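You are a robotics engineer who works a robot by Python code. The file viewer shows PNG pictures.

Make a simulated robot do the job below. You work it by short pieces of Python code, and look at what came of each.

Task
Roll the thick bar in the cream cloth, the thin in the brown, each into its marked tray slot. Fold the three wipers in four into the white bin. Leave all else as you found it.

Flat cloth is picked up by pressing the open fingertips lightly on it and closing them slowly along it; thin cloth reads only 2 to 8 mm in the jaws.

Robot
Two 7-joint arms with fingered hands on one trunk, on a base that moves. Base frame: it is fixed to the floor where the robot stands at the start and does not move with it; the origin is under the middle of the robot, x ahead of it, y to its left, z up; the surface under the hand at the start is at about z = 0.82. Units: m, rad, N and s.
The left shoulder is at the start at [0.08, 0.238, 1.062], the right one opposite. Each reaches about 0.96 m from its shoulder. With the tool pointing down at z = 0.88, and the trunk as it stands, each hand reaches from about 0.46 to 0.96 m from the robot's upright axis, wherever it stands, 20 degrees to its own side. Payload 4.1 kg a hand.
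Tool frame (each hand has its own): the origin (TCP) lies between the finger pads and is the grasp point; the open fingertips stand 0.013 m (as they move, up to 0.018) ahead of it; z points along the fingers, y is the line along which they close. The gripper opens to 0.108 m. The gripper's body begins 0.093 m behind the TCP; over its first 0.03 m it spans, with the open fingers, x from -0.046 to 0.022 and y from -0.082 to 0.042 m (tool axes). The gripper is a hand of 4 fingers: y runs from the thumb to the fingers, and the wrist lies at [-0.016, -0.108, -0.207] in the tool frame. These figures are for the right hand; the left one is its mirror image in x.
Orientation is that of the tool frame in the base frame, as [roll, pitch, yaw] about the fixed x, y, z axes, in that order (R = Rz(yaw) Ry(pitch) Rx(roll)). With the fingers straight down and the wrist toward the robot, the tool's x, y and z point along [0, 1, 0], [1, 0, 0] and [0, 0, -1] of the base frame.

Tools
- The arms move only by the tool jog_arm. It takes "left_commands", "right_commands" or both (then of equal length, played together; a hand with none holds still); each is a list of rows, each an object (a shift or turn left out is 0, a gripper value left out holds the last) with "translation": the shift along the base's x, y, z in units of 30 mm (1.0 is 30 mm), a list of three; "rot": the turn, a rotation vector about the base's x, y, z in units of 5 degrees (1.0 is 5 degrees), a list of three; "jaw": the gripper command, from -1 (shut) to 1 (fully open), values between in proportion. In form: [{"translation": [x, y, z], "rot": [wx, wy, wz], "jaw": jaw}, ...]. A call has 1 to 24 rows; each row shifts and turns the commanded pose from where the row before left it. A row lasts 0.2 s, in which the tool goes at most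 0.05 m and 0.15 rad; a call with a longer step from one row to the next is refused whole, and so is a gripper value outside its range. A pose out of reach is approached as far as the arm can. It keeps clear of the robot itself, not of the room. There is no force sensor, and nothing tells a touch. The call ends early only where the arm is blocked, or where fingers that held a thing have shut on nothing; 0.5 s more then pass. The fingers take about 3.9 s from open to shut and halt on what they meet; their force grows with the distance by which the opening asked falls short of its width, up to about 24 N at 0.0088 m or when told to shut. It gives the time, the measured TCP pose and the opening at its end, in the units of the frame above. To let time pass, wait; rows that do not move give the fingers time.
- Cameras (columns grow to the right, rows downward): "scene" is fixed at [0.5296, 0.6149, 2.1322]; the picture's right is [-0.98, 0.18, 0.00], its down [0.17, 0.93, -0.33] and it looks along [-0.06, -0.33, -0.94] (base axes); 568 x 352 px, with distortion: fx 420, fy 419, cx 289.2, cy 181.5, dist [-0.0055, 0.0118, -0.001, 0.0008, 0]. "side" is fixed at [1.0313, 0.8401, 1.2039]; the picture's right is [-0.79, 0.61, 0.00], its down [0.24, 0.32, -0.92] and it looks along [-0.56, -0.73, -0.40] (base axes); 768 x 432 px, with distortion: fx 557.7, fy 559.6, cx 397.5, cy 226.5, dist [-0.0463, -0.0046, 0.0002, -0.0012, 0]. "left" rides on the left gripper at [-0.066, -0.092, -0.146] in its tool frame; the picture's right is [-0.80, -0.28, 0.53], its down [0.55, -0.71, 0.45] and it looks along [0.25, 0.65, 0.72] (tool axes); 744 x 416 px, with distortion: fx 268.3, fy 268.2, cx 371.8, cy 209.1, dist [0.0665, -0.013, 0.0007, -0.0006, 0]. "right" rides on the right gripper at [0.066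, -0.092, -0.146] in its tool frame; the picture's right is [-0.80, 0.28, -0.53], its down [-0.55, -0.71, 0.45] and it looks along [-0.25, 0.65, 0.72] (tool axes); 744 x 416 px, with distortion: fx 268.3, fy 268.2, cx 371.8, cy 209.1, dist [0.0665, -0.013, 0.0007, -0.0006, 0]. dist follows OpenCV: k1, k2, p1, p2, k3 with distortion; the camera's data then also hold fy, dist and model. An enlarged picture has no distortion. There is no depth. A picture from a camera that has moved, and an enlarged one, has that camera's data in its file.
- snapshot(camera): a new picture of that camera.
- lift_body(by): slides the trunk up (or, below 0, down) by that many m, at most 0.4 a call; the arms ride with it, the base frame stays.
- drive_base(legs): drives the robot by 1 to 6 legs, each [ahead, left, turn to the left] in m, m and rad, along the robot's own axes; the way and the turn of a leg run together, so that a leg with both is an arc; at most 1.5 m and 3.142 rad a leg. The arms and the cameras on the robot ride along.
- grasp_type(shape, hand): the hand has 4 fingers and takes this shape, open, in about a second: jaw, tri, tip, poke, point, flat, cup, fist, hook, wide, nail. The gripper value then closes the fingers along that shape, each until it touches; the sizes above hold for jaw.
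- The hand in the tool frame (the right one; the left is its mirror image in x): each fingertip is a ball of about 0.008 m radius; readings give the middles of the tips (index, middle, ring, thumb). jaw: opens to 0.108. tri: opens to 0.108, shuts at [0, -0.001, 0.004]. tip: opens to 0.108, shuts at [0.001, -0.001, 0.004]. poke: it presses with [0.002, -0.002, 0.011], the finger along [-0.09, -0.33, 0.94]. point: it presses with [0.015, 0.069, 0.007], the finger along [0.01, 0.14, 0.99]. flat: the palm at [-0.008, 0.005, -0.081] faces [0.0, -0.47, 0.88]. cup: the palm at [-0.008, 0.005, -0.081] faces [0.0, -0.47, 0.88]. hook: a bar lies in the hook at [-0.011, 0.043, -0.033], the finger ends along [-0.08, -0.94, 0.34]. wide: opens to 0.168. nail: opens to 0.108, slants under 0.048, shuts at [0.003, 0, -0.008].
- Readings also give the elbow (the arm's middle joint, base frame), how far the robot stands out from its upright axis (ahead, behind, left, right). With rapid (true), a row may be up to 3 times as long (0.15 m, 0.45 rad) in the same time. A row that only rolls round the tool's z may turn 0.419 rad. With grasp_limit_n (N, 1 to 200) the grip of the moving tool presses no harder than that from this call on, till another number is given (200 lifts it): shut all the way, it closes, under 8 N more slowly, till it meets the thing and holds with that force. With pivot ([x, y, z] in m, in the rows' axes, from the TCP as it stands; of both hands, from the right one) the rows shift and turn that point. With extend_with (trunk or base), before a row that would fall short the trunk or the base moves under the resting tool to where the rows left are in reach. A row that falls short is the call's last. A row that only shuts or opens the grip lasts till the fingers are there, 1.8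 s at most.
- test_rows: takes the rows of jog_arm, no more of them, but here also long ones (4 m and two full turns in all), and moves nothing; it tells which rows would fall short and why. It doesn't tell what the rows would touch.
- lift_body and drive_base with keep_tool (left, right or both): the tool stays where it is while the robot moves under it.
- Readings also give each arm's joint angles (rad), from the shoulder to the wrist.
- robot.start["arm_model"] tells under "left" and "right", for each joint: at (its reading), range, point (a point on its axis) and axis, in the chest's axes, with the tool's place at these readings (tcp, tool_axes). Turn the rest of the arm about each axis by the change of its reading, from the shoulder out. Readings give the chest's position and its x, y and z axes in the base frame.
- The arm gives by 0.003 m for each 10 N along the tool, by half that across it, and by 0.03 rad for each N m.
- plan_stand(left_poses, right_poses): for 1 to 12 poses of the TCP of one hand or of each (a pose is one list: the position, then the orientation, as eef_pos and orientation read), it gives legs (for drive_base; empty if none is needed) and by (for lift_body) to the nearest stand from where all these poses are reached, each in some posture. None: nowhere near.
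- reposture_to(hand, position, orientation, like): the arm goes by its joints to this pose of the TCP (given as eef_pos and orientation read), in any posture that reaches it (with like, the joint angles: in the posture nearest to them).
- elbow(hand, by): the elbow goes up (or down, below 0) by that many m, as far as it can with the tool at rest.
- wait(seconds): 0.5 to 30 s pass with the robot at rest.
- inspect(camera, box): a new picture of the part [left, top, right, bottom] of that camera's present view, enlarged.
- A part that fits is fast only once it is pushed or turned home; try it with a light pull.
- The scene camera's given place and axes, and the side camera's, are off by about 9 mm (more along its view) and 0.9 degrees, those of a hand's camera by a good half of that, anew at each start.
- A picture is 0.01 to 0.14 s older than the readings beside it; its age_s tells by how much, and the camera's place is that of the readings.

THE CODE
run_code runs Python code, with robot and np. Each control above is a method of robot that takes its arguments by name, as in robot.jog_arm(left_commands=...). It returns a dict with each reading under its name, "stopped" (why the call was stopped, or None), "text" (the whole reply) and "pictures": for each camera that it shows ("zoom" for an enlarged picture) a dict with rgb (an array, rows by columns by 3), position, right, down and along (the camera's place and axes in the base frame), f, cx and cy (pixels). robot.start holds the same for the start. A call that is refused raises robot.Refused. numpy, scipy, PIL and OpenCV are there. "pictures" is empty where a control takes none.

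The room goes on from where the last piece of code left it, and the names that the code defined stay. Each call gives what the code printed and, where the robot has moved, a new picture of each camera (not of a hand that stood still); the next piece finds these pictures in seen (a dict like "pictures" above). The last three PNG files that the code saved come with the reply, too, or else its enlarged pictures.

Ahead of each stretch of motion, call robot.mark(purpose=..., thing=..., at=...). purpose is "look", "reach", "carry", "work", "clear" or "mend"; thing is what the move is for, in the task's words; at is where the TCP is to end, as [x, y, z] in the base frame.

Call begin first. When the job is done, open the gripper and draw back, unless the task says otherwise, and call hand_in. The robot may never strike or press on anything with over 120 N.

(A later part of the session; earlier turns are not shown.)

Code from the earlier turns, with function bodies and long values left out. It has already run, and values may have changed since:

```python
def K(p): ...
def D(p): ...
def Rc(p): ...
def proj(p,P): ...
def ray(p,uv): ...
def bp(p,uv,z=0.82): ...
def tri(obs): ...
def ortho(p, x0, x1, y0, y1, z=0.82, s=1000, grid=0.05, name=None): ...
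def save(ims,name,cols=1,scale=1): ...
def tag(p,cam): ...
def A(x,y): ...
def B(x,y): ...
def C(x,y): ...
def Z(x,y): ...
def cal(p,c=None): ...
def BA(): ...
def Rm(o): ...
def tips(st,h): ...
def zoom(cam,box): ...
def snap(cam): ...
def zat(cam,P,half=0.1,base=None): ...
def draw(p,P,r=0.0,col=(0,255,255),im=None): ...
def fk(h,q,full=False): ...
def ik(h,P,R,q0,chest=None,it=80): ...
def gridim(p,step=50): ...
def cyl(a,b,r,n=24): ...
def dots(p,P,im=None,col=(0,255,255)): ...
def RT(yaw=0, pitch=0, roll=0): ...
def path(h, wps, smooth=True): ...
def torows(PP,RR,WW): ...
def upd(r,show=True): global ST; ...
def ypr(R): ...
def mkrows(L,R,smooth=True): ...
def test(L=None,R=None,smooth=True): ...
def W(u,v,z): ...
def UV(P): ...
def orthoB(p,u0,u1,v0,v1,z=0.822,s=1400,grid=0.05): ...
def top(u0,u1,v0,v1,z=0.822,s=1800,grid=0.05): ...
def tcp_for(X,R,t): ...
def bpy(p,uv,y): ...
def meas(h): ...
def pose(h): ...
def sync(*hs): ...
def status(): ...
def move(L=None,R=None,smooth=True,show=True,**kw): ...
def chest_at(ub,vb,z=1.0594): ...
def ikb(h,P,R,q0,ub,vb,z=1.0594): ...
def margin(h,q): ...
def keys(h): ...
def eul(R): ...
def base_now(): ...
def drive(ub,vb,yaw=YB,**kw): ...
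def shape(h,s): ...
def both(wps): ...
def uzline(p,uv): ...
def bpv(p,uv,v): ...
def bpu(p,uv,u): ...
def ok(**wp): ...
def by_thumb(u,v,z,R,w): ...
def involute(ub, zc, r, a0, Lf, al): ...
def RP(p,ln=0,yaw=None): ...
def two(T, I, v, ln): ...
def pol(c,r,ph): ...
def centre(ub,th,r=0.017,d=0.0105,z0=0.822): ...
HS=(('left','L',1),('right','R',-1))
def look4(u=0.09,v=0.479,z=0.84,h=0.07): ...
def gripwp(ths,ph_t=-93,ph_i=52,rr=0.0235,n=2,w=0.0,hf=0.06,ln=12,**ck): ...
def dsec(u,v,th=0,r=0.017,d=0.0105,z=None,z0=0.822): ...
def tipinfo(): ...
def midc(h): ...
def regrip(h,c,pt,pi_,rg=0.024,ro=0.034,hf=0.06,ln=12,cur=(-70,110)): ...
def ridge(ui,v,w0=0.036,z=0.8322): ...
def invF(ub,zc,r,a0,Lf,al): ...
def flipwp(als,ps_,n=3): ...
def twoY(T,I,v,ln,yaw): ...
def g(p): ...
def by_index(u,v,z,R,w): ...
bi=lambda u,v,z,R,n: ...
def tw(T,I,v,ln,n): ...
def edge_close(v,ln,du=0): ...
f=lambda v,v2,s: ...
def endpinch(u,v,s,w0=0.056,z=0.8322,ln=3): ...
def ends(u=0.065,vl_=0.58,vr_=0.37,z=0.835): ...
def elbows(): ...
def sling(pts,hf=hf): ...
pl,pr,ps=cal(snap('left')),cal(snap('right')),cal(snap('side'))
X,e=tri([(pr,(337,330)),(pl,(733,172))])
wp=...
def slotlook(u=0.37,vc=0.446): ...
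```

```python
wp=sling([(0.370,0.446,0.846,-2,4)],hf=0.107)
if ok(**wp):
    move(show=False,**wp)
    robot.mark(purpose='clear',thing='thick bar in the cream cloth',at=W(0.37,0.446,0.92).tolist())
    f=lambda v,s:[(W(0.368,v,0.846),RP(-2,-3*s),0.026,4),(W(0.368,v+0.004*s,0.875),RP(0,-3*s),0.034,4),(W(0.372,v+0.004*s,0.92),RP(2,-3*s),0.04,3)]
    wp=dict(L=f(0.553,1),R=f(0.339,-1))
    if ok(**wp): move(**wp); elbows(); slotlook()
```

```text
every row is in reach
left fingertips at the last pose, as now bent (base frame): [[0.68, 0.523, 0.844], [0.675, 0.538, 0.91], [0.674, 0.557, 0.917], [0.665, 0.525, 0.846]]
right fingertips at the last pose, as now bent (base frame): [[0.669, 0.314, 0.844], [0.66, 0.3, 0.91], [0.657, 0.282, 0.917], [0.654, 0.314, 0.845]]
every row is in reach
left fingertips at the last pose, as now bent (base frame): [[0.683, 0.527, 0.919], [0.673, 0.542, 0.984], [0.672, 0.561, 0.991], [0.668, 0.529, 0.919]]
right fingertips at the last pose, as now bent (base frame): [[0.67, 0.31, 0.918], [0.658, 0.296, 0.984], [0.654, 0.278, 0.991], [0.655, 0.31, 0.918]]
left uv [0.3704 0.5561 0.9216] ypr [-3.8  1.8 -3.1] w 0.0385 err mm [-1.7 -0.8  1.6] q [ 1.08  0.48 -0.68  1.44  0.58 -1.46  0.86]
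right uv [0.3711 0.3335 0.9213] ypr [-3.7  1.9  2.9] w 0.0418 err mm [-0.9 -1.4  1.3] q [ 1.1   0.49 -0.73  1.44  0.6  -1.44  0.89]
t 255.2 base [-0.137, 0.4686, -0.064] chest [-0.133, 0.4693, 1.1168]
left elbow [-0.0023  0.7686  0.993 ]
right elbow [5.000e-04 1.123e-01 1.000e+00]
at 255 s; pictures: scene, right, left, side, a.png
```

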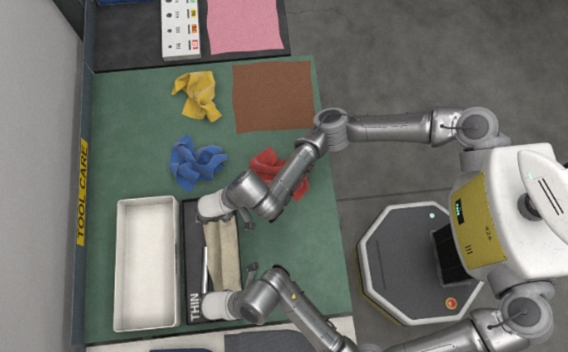

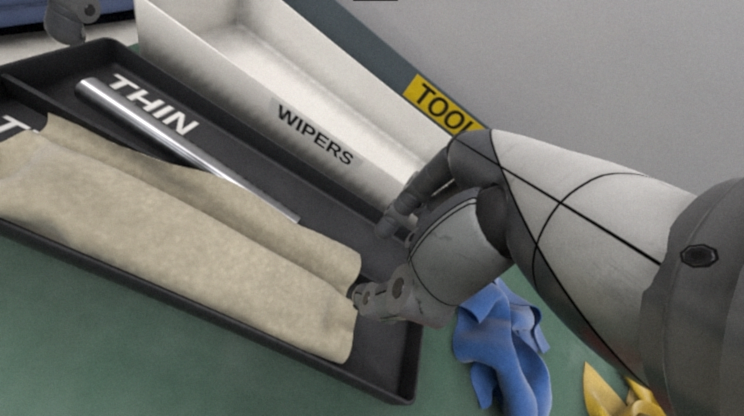

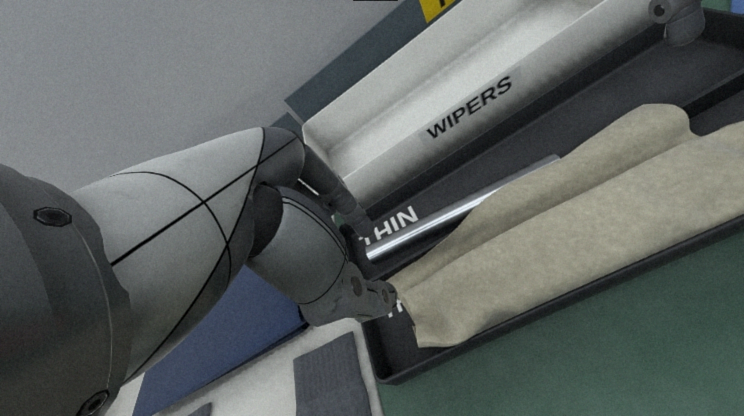

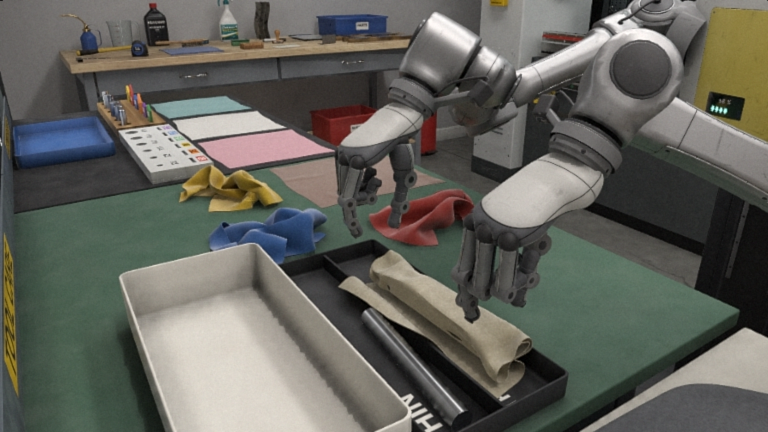

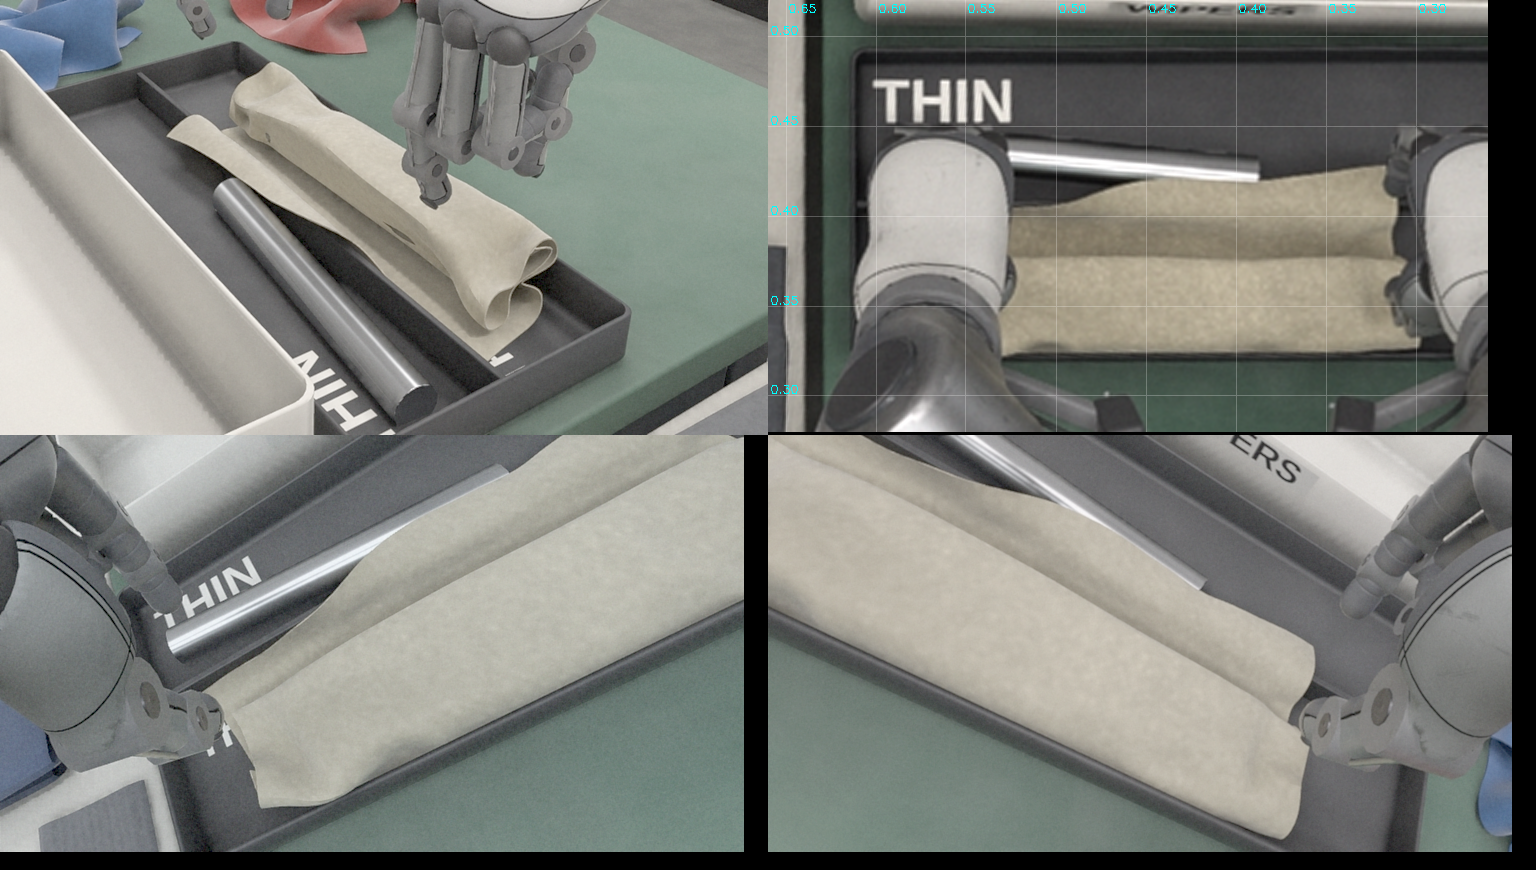

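```python
a=zat('side',W(0.36,0.56,0.842),0.045); b=zat('side',W(0.36,0.38,0.842),0.05)
save([g(a)],'a.png',1,2); save([g(b)],'b.png',1,2)
```

```text
at 255 s; pictures: a.png, b.png
```

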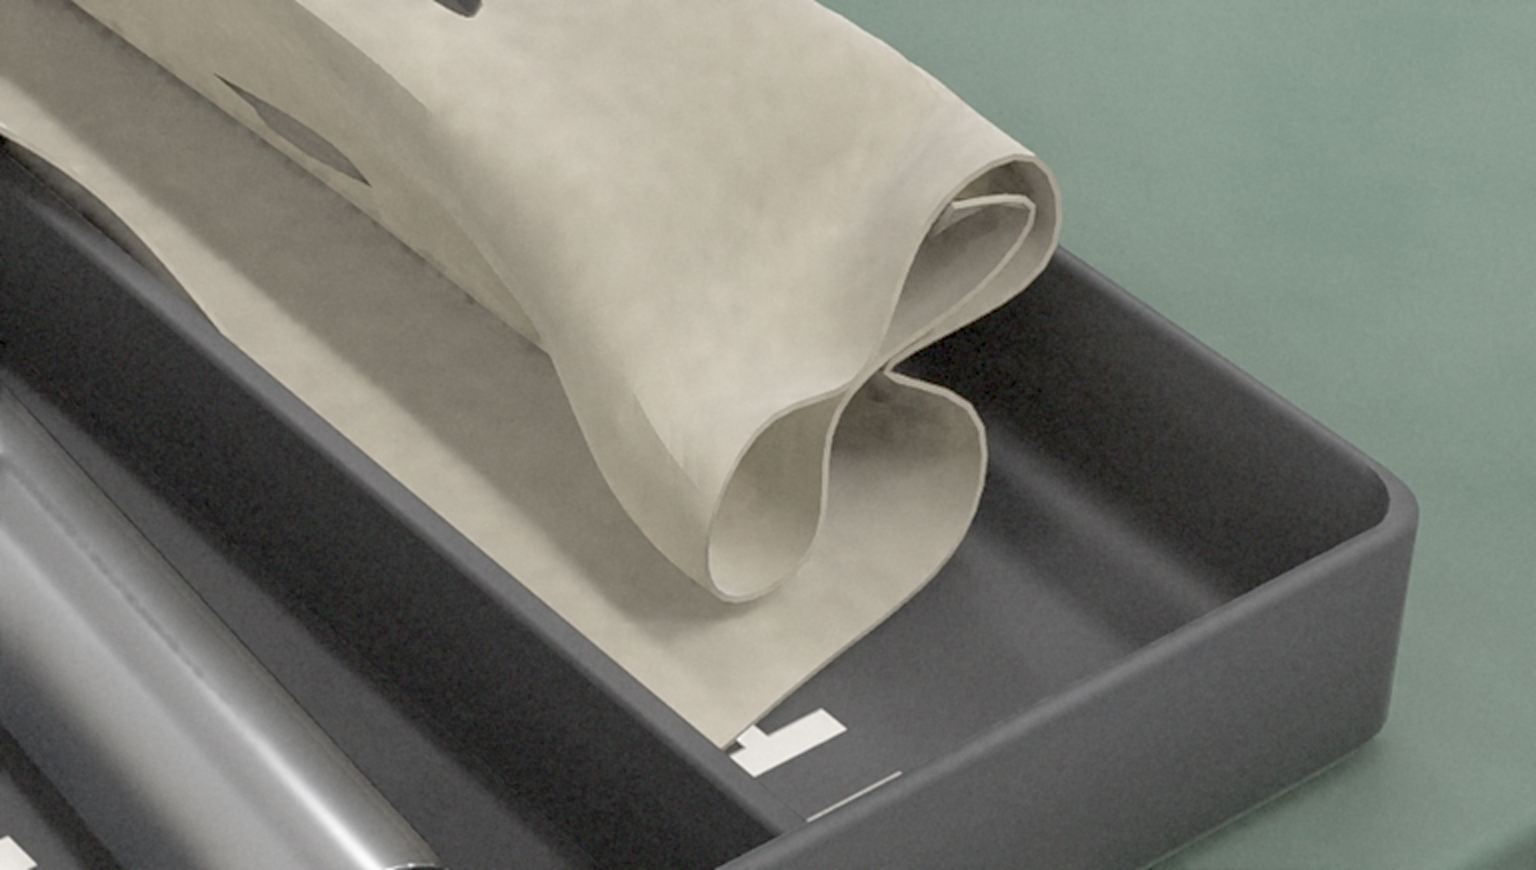

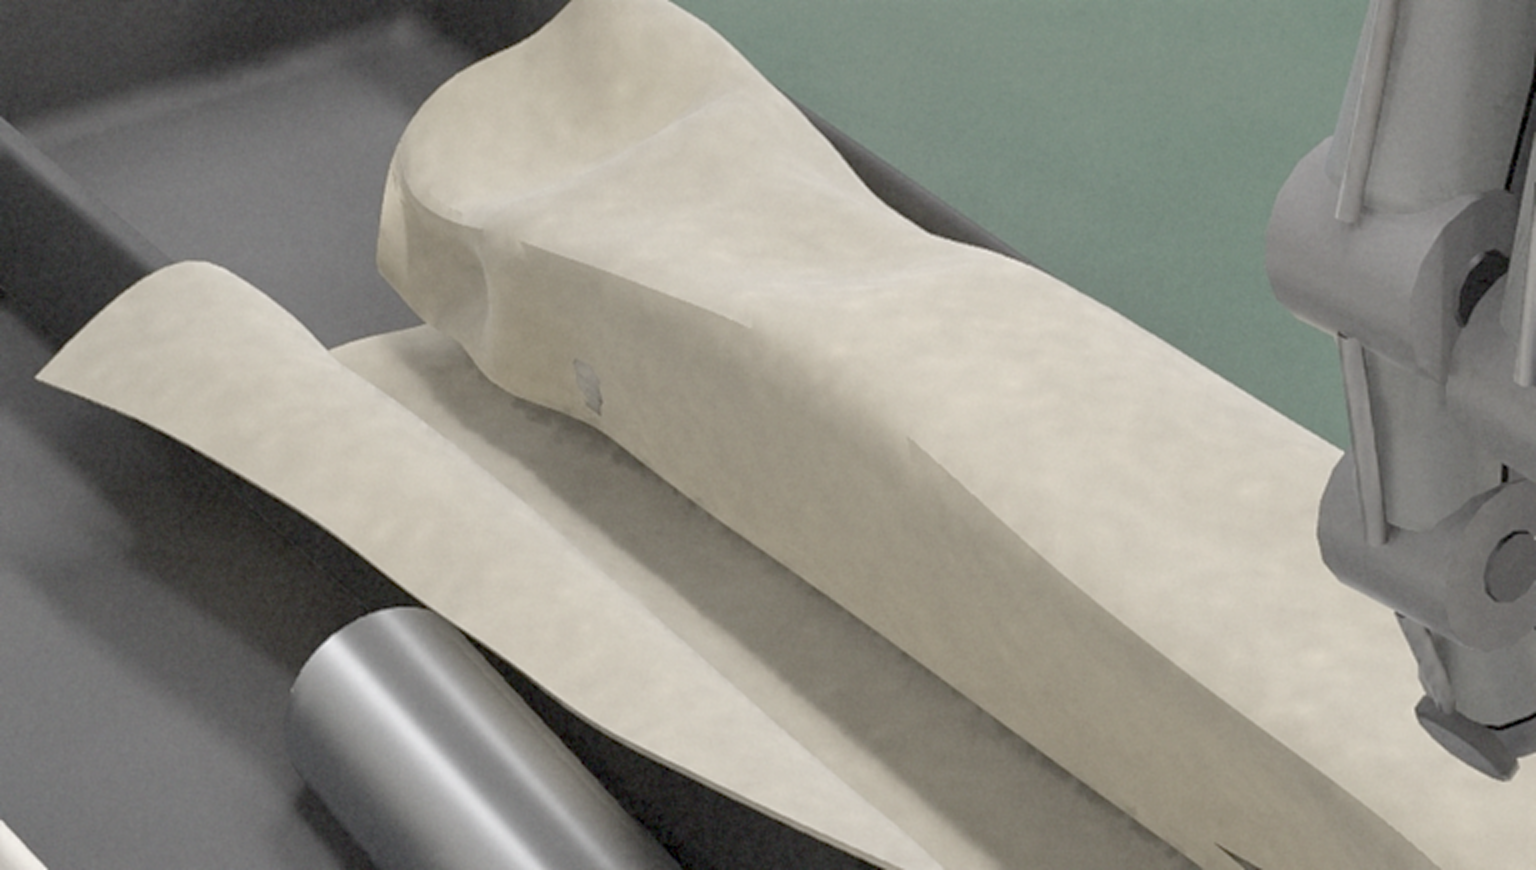

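```python
for z in(0.832,0.838):
    print(z,UV(bp(cal(a),(150,68),z)),UV(bp(cal(a),(185,92),z)),UV(bp(cal(b),(296,200),z)))
print('top front edge',UV(bp(cal(a),(190,32),0.863)),UV(bp(cal(b),(455,220),0.863)))
print('tray corner',UV(bp(cal(a),(702,252),0.85)), 'divider',UV(bp(cal(a),(300,320),0.845)))
print('tail corner R',UV(bp(cal(b),(18,188),0.843)))
save([top(0.28,0.52,0.26,0.66,0.85,3000,0.02)],'a.png')
```

```text
0.832 [[0.3581 0.4798 0.832 ]] [[0.3573 0.4917 0.832 ]] [[0.3639 0.3481 0.832 ]]
0.838 [[0.3637 0.4864 0.838 ]] [[0.363  0.4982 0.838 ]] [[0.3695 0.3569 0.838 ]]
top front edge [[0.3713 0.5082 0.863 ]] [[0.3681 0.4197 0.863 ]]
tray corner [[0.3214 0.6112 0.85  ]] divider [[0.3994 0.578  0.845 ]]
tail corner R [[0.4261 0.3238 0.843 ]]
at 255 s; pictures: a.png
```

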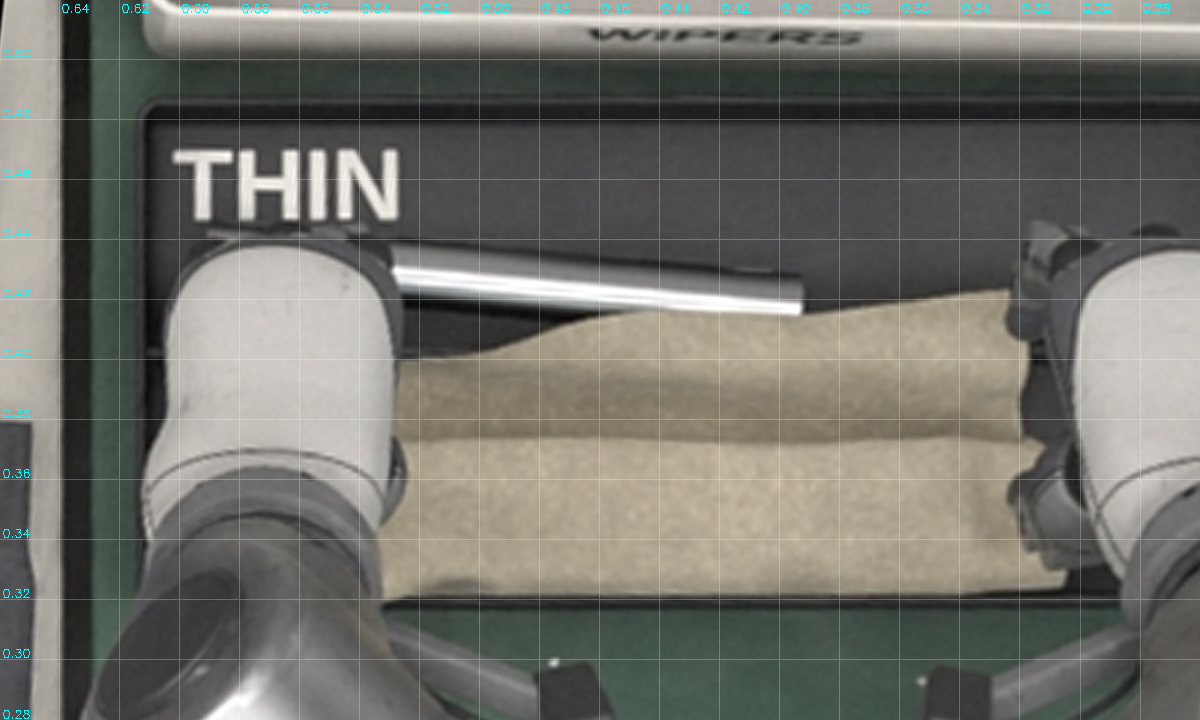

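```python
robot.mark(purpose='mend',thing='thick bar in the cream cloth',at=W(0.40,0.442,0.875).tolist())
def thumbs(pts,vc=0.442,hf=0.074,p=12,ln=10,w=0.04):
    o={}
    for h,k,s in HS:
        R=RP(p,-ln*s); o[k]=[(by_thumb(u,vc+s*hf,z,R,w),R,w,n) for u,z,n in pts]
    return o
wp=thumbs([(0.327,0.888,5),(0.331,0.867,3),(0.349,0.8725,4),(0.365,0.872,4)])
if ok(**wp):
    move(**wp); tipinfo(); slotlook()
```

```text
every row is in reach
left fingertips at the last pose, as now bent (base frame): [[0.723, 0.485, 0.883], [0.682, 0.506, 0.929], [0.678, 0.526, 0.934], [0.668, 0.491, 0.873]]
right fingertips at the last pose, as now bent (base frame): [[0.714, 0.338, 0.885], [0.67, 0.321, 0.929], [0.664, 0.303, 0.934], [0.659, 0.339, 0.873]]
left uv [0.3905 0.5151 0.8821] ypr [-6.2 11.8 -9.9] w 0.0385 err mm [-2.2 -1.2  1.2] q [ 0.98  0.42 -0.71  1.42  0.41 -1.19  0.95]
right uv [0.391  0.3658 0.8825] ypr [-1.6 12.1  9.8] w 0.0418 err mm [-1.6 -1.5  1.6] q [ 0.99  0.44 -0.75  1.43  0.42 -1.18  0.99]
t 258.8 base [-0.137, 0.4686, -0.064] chest [-0.1331, 0.4693, 1.1173]
left idx [0.4189 0.5135 0.8836] th [0.3637 0.5167 0.8728] dist 56.3 mid [0.3913 0.5151 0.8782]
right idx [0.4189 0.3665 0.8853] th [0.3646 0.3642 0.8734] dist 55.6 mid [0.3918 0.3654 0.8794]
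at 259 s; pictures: scene, right, left, side, a.png
```

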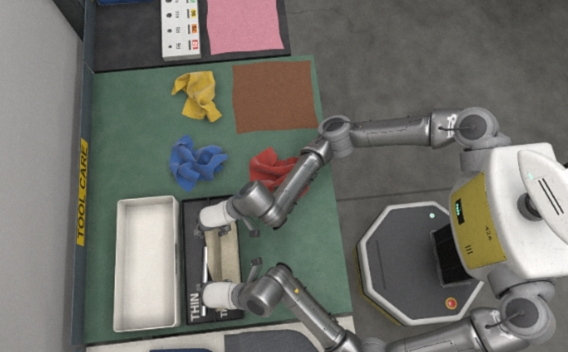

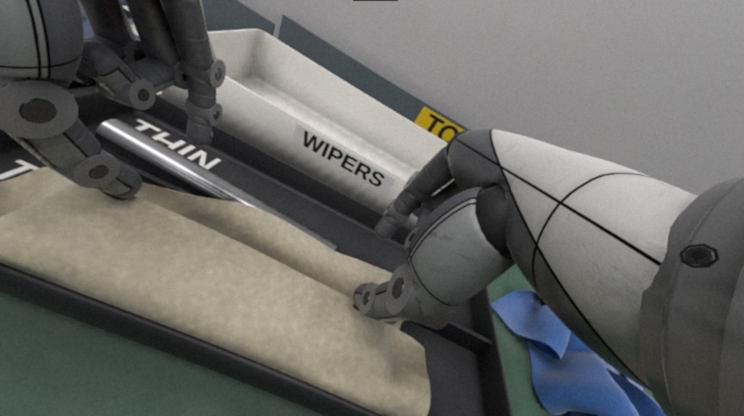

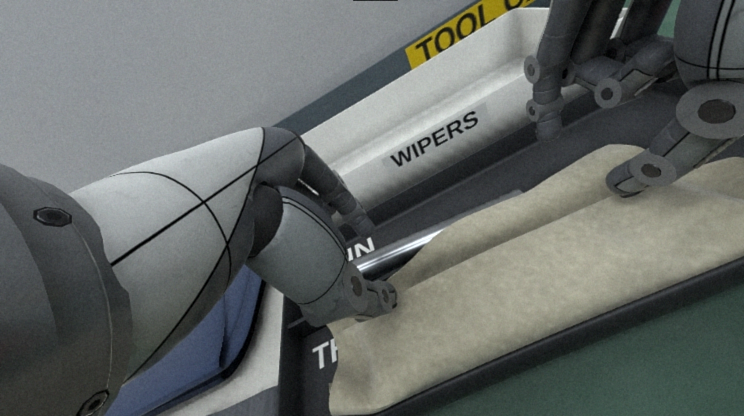

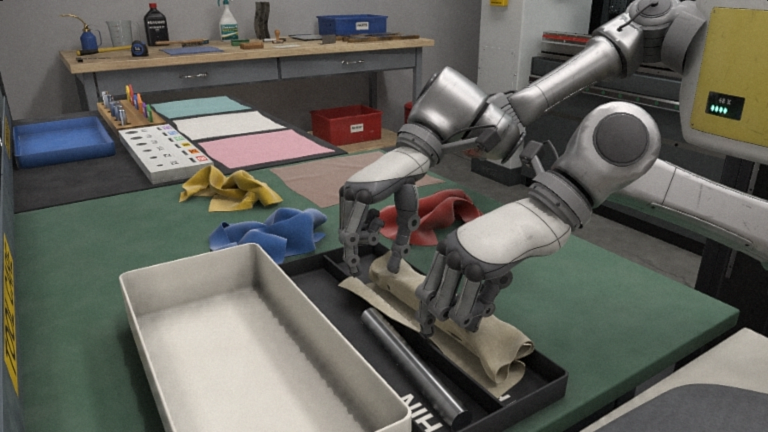

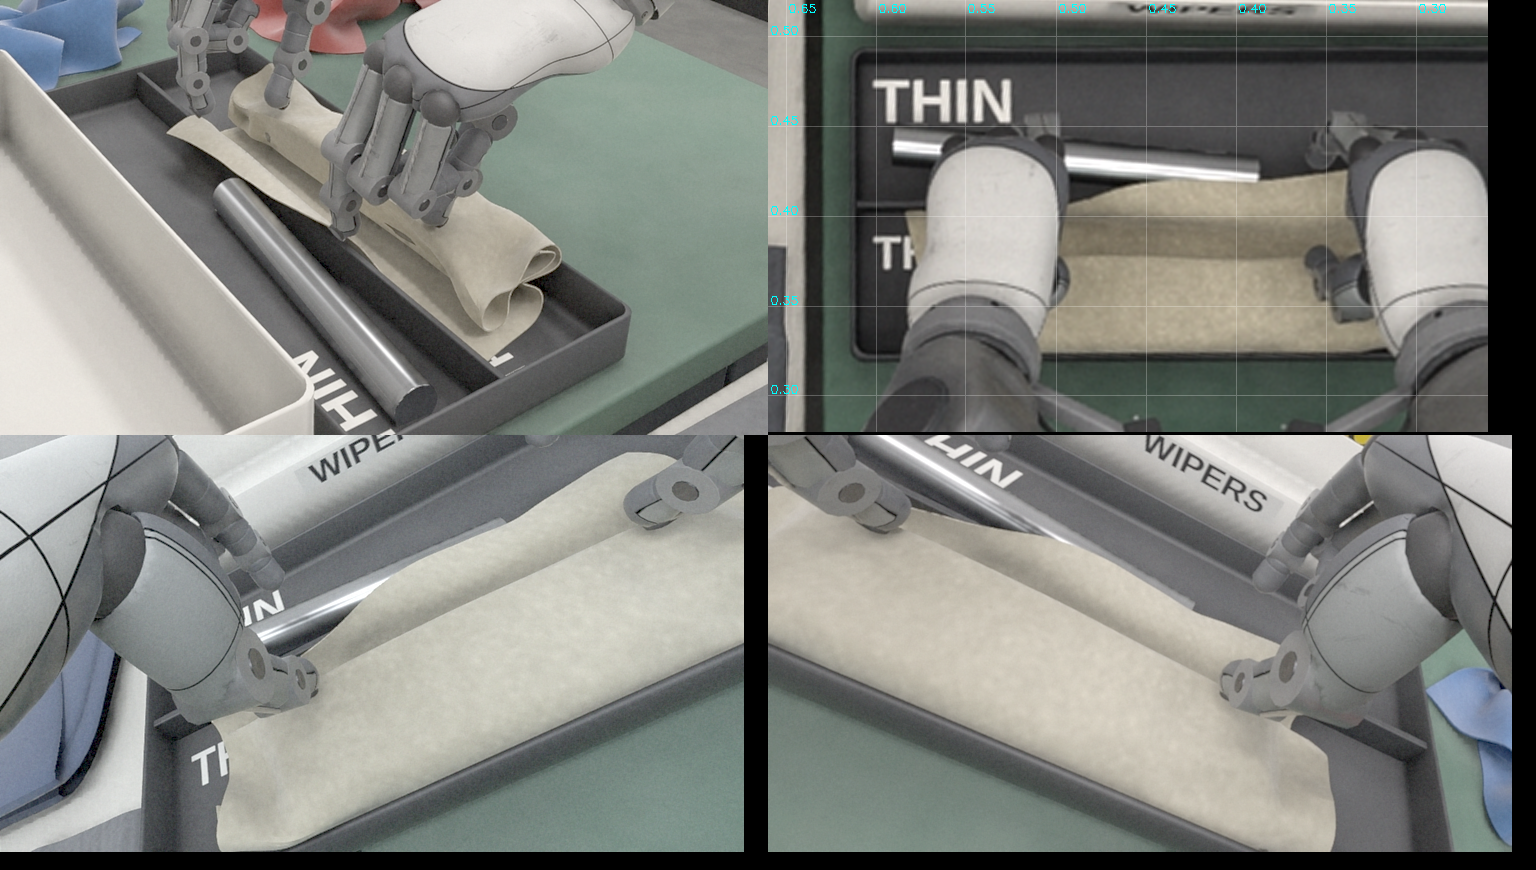

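```python
wp=thumbs([(0.345,0.881,2),(0.332,0.873,2),(0.332,0.857,3),(0.347,0.862,4),(0.360,0.8635,3)])
if ok(**wp):
    move(**wp); tipinfo(); slotlook()
```

```text
every row is in reach
left fingertips at the last pose, as now bent (base frame): [[0.718, 0.485, 0.875], [0.677, 0.507, 0.921], [0.673, 0.526, 0.925], [0.663, 0.491, 0.865]]
right fingertips at the last pose, as now bent (base frame): [[0.709, 0.338, 0.876], [0.665, 0.321, 0.921], [0.659, 0.304, 0.926], [0.654, 0.34, 0.865]]
left uv [0.3848 0.5154 0.8749] ypr [-6.1 11.6 -9.9] w 0.0403 err mm [-2.8 -1.   2.5] q [ 0.96  0.41 -0.71  1.43  0.4  -1.19  0.95]
right uv [0.3858 0.3658 0.8765] ypr [-1.6 12.   9.8] w 0.0416 err mm [-1.8 -1.6  4.1] q [ 0.98  0.45 -0.76  1.44  0.42 -1.17  1.  ]
t 262.1 base [-0.137, 0.4686, -0.064] chest [-0.1345, 0.4695, 1.1167]
left idx [0.4133 0.5138 0.8763] th [0.358  0.5169 0.8657] dist 56.4 mid [0.3856 0.5154 0.871 ]
right idx [0.4137 0.3665 0.8792] th [0.3592 0.3642 0.8674] dist 55.8 mid [0.3864 0.3654 0.8733]
at 262 s; pictures: scene, right, left, side, a.png
```

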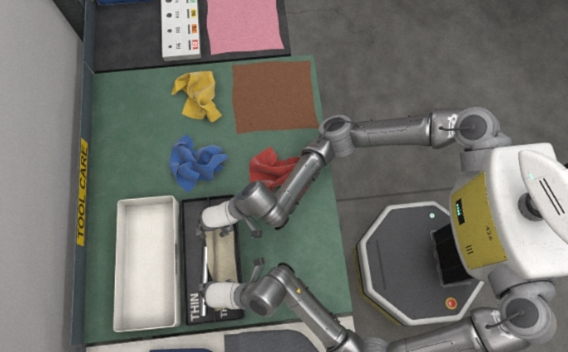

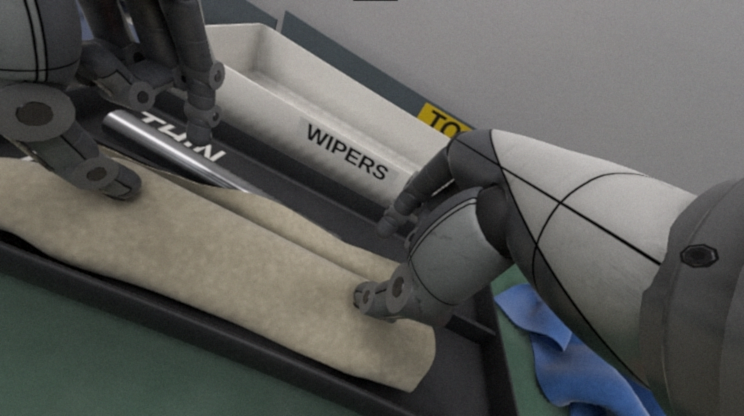

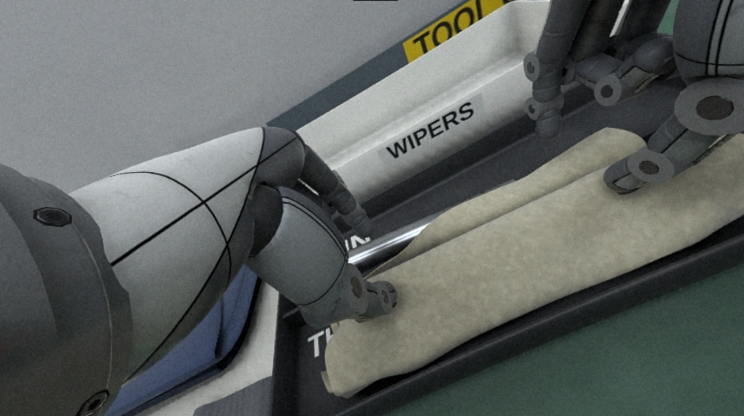

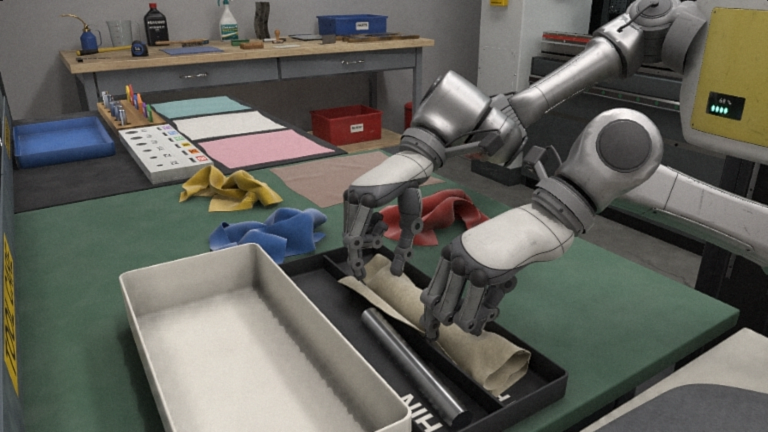

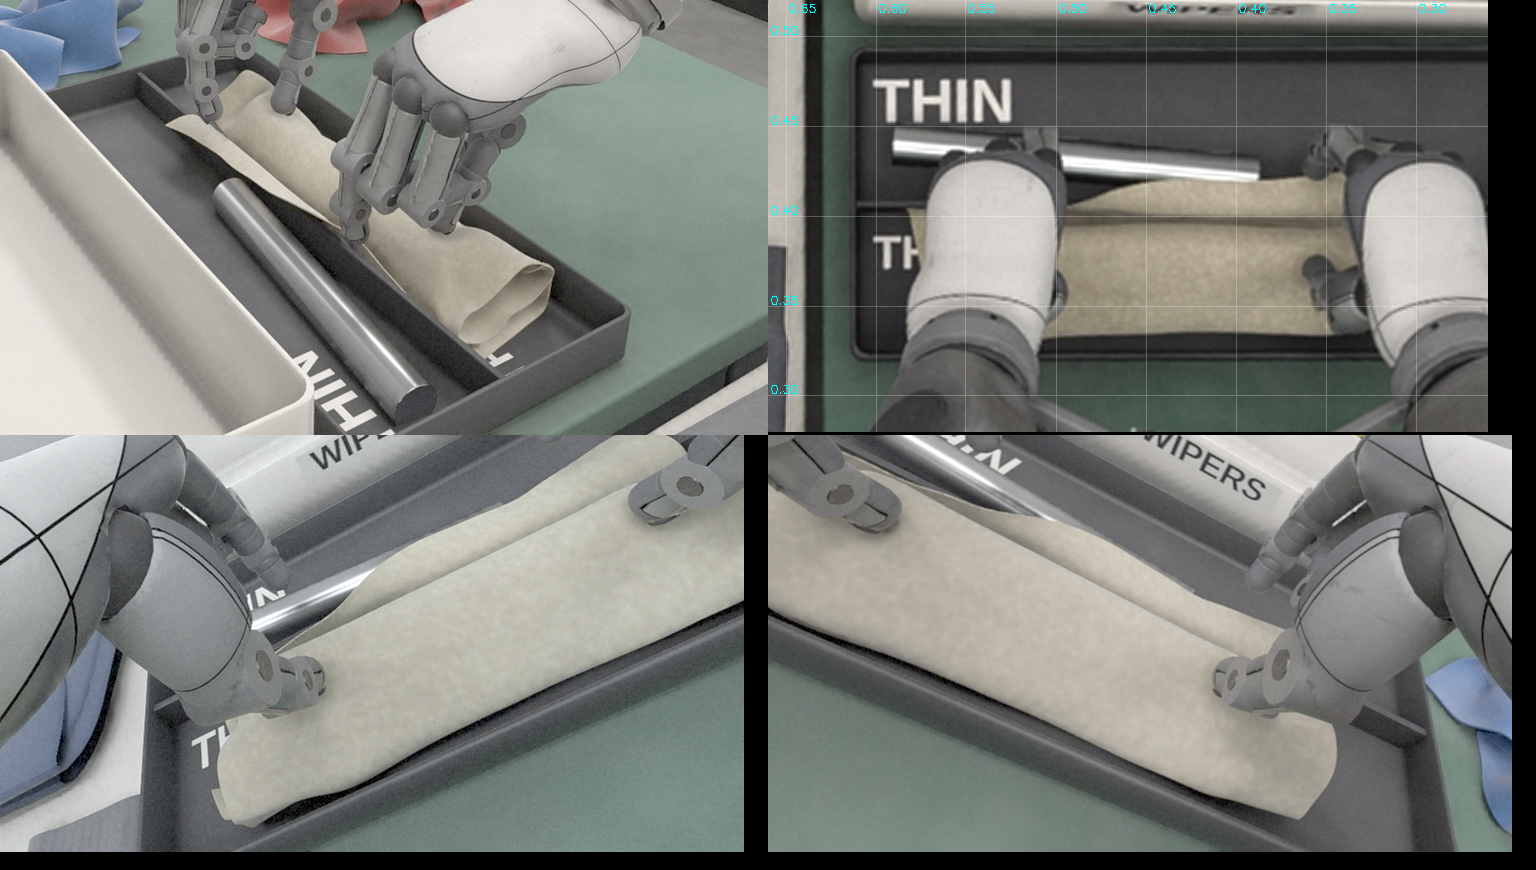

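```python
wp=thumbs([(0.372,0.862,3),(0.384,0.858,4)])
if ok(**wp):
    move(**wp); tipinfo(); slotlook()
```

```text
every row is in reach
left fingertips at the last pose, as now bent (base frame): [[0.742, 0.484, 0.869], [0.701, 0.505, 0.915], [0.697, 0.525, 0.92], [0.687, 0.49, 0.859]]
right fingertips at the last pose, as now bent (base frame): [[0.733, 0.336, 0.871], [0.689, 0.32, 0.915], [0.683, 0.302, 0.92], [0.679, 0.338, 0.86]]
left uv [0.4074 0.5147 0.8781] ypr [-6.2 11.4 -9.7] w 0.0409 err mm [-4.2 -1.6 11.2] q [ 1.02  0.39 -0.71  1.3   0.43 -1.14  0.91]
right uv [0.4087 0.3657 0.878 ] ypr [-1.6 11.9  9.7] w 0.0416 err mm [-3.  -1.6 11.1] q [ 1.03  0.42 -0.76  1.31  0.45 -1.11  0.95]
t 264.0 base [-0.137, 0.4686, -0.064] chest [-0.1381, 0.4694, 1.1168]
left idx [0.4359 0.513  0.8795] th [0.3799 0.5164 0.8687] dist 57.1 mid [0.4079 0.5147 0.8741]
right idx [0.4365 0.3664 0.8807] th [0.3833 0.3646 0.8692] dist 54.5 mid [0.4099 0.3655 0.875 ]
at 264 s; pictures: scene, right, left, side, a.png
```

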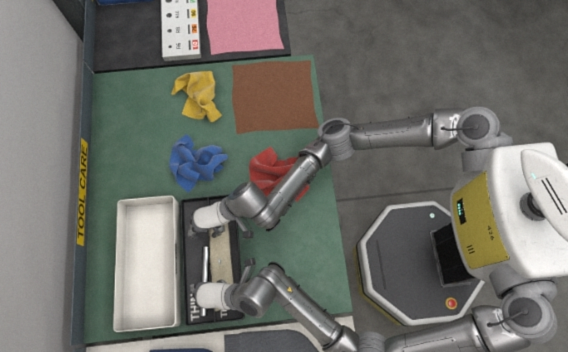

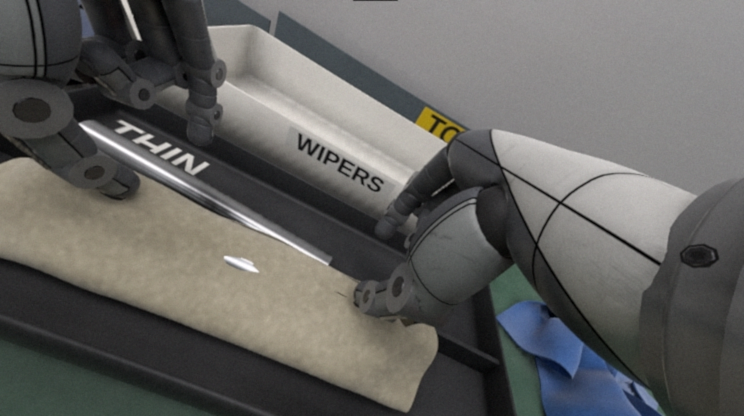

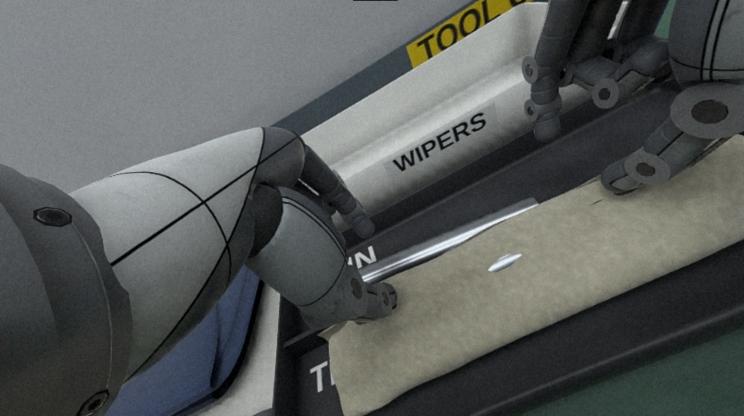

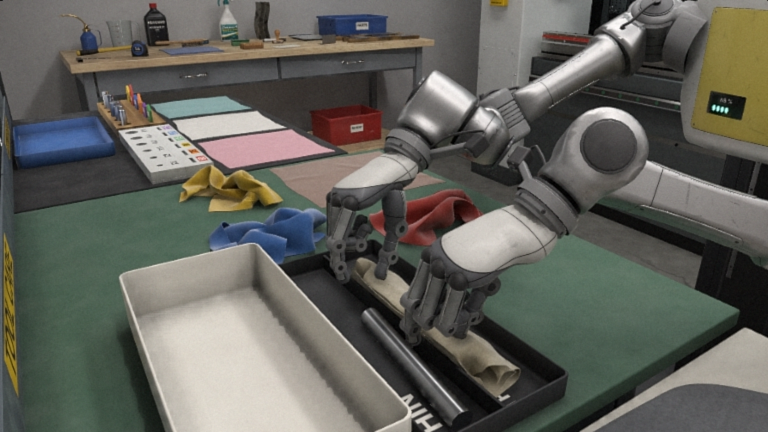

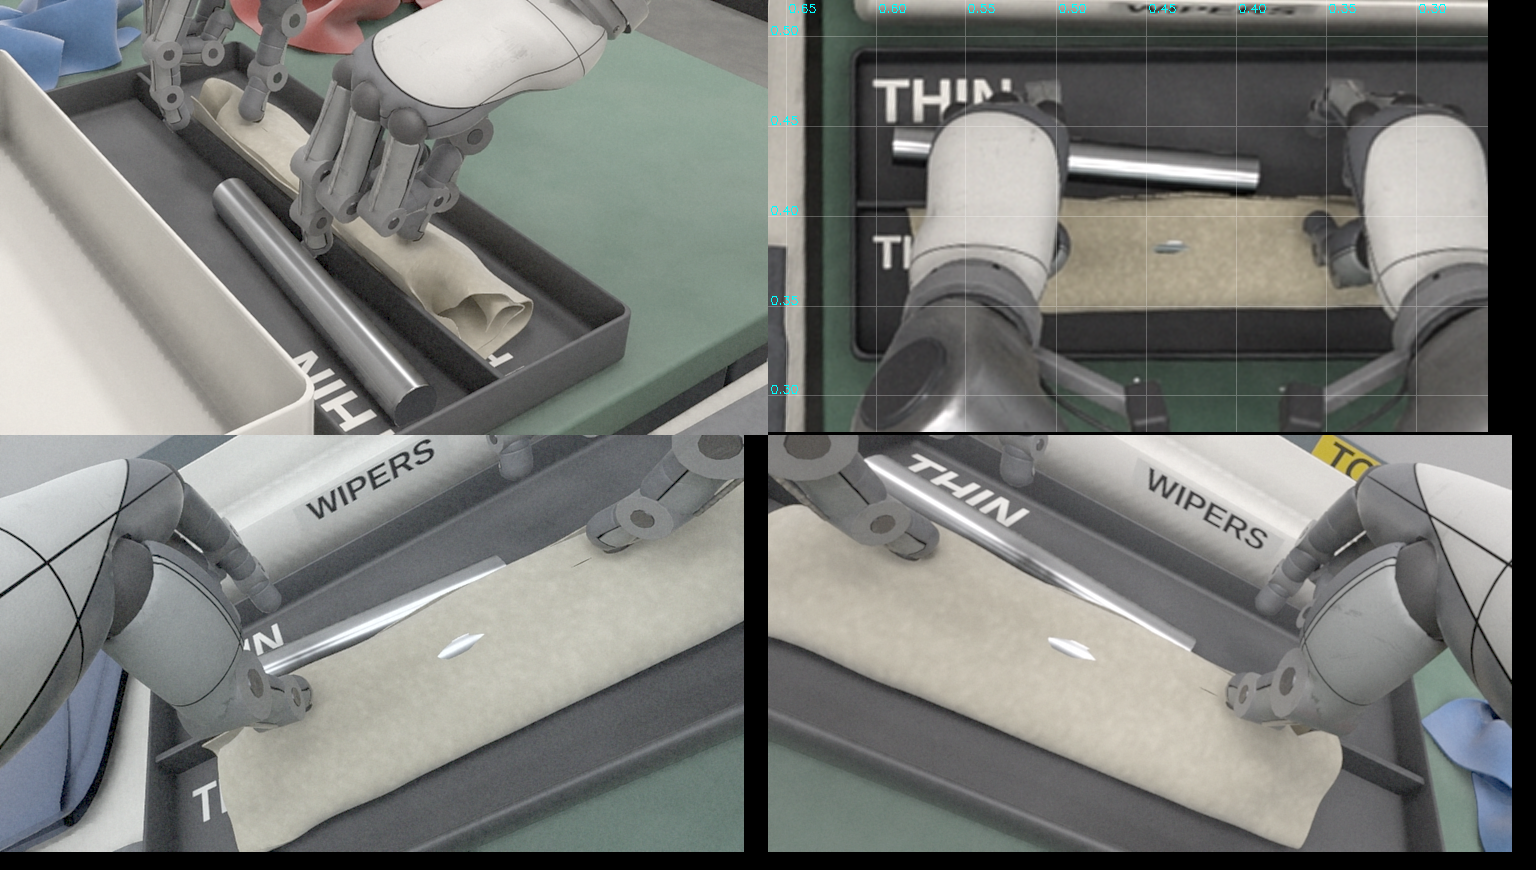

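```python
wp=thumbs([(0.383,0.868,3),(0.383,0.876,4)])
if ok(**wp):
    move(**wp); tipinfo(); slotlook()
```

```text
every row is in reach
left fingertips at the last pose, as now bent (base frame): [[0.741, 0.484, 0.887], [0.7, 0.505, 0.933], [0.696, 0.525, 0.938], [0.685, 0.49, 0.878]]
right fingertips at the last pose, as now bent (base frame): [[0.731, 0.336, 0.889], [0.688, 0.32, 0.933], [0.682, 0.302, 0.938], [0.678, 0.338, 0.878]]
left uv [0.4085 0.515  0.8869] ypr [-6.2 11.8 -9.9] w 0.0387 err mm [-2.1 -1.3  2. ] q [ 1.02  0.4  -0.71  1.34  0.43 -1.15  0.92]
right uv [0.4096 0.366  0.8869] ypr [-1.6 12.2  9.8] w 0.0438 err mm [-1.1 -1.4  2. ] q [ 1.03  0.43 -0.75  1.34  0.44 -1.14  0.96]
t 266.0 base [-0.137, 0.4686, -0.064] chest [-0.133, 0.4692, 1.1179]
left idx [0.437  0.5134 0.8884] th [0.3817 0.5162 0.8783] dist 56.3 mid [0.4094 0.5148 0.8834]
right idx [0.4374 0.3667 0.8897] th [0.3825 0.3642 0.8778] dist 56.2 mid [0.41   0.3655 0.8838]
at 266 s; pictures: scene, right, left, side, a.png
```

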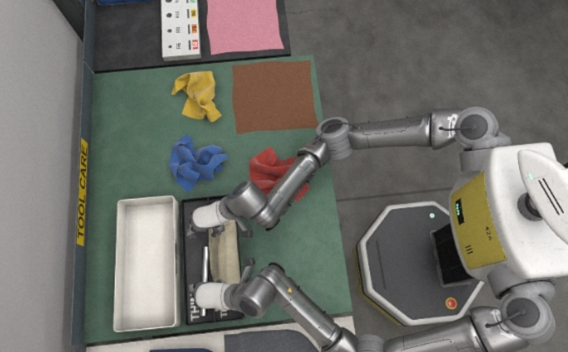

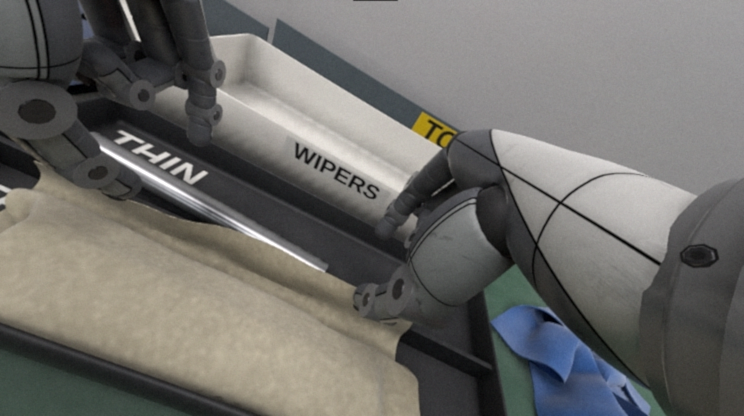

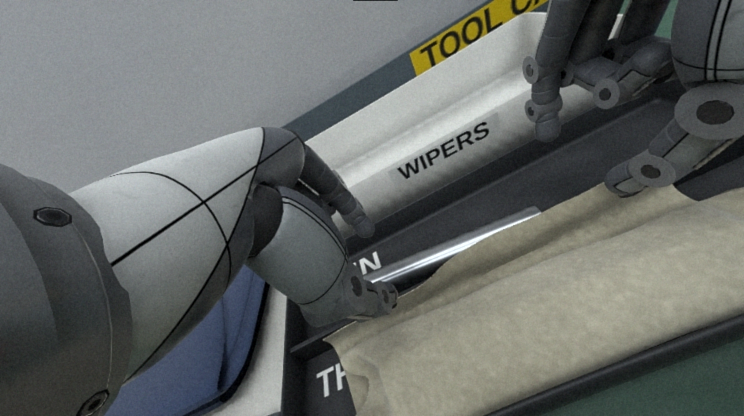

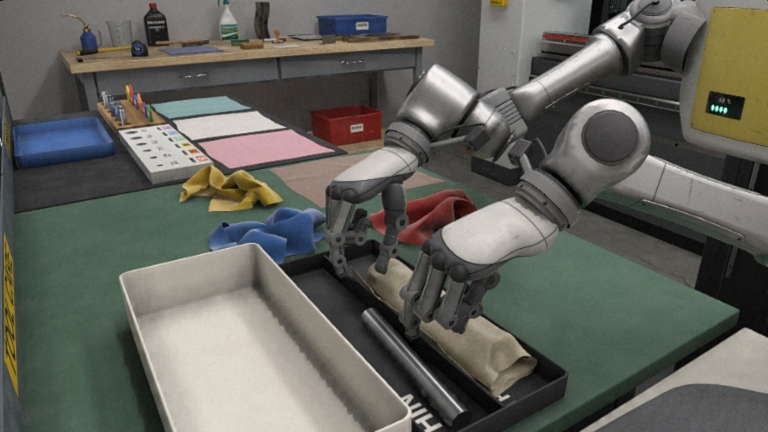

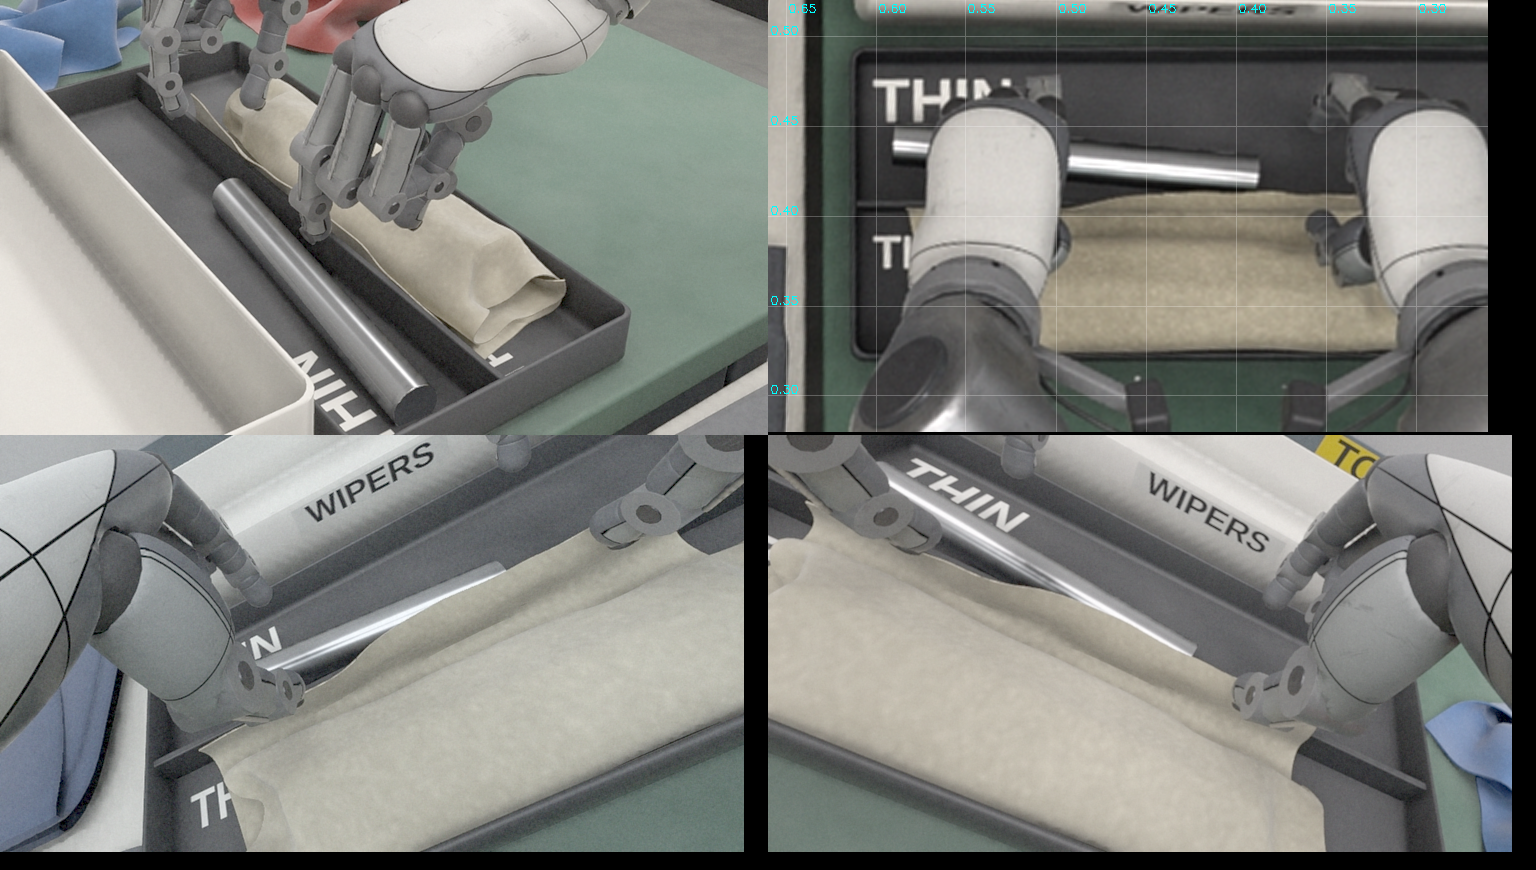

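```python
a=zat('side',W(0.36,0.56,0.842),0.045); b=zat('side',W(0.36,0.38,0.842),0.05)
save([g(a)],'a.png',1,2); save([g(b)],'b.png',1,1.5); save([g(top(0.28,0.46,0.28,0.62,0.85,3600,0.02))],'c.png')
```

```text
at 266 s; pictures: a.png, b.png, c.png
```

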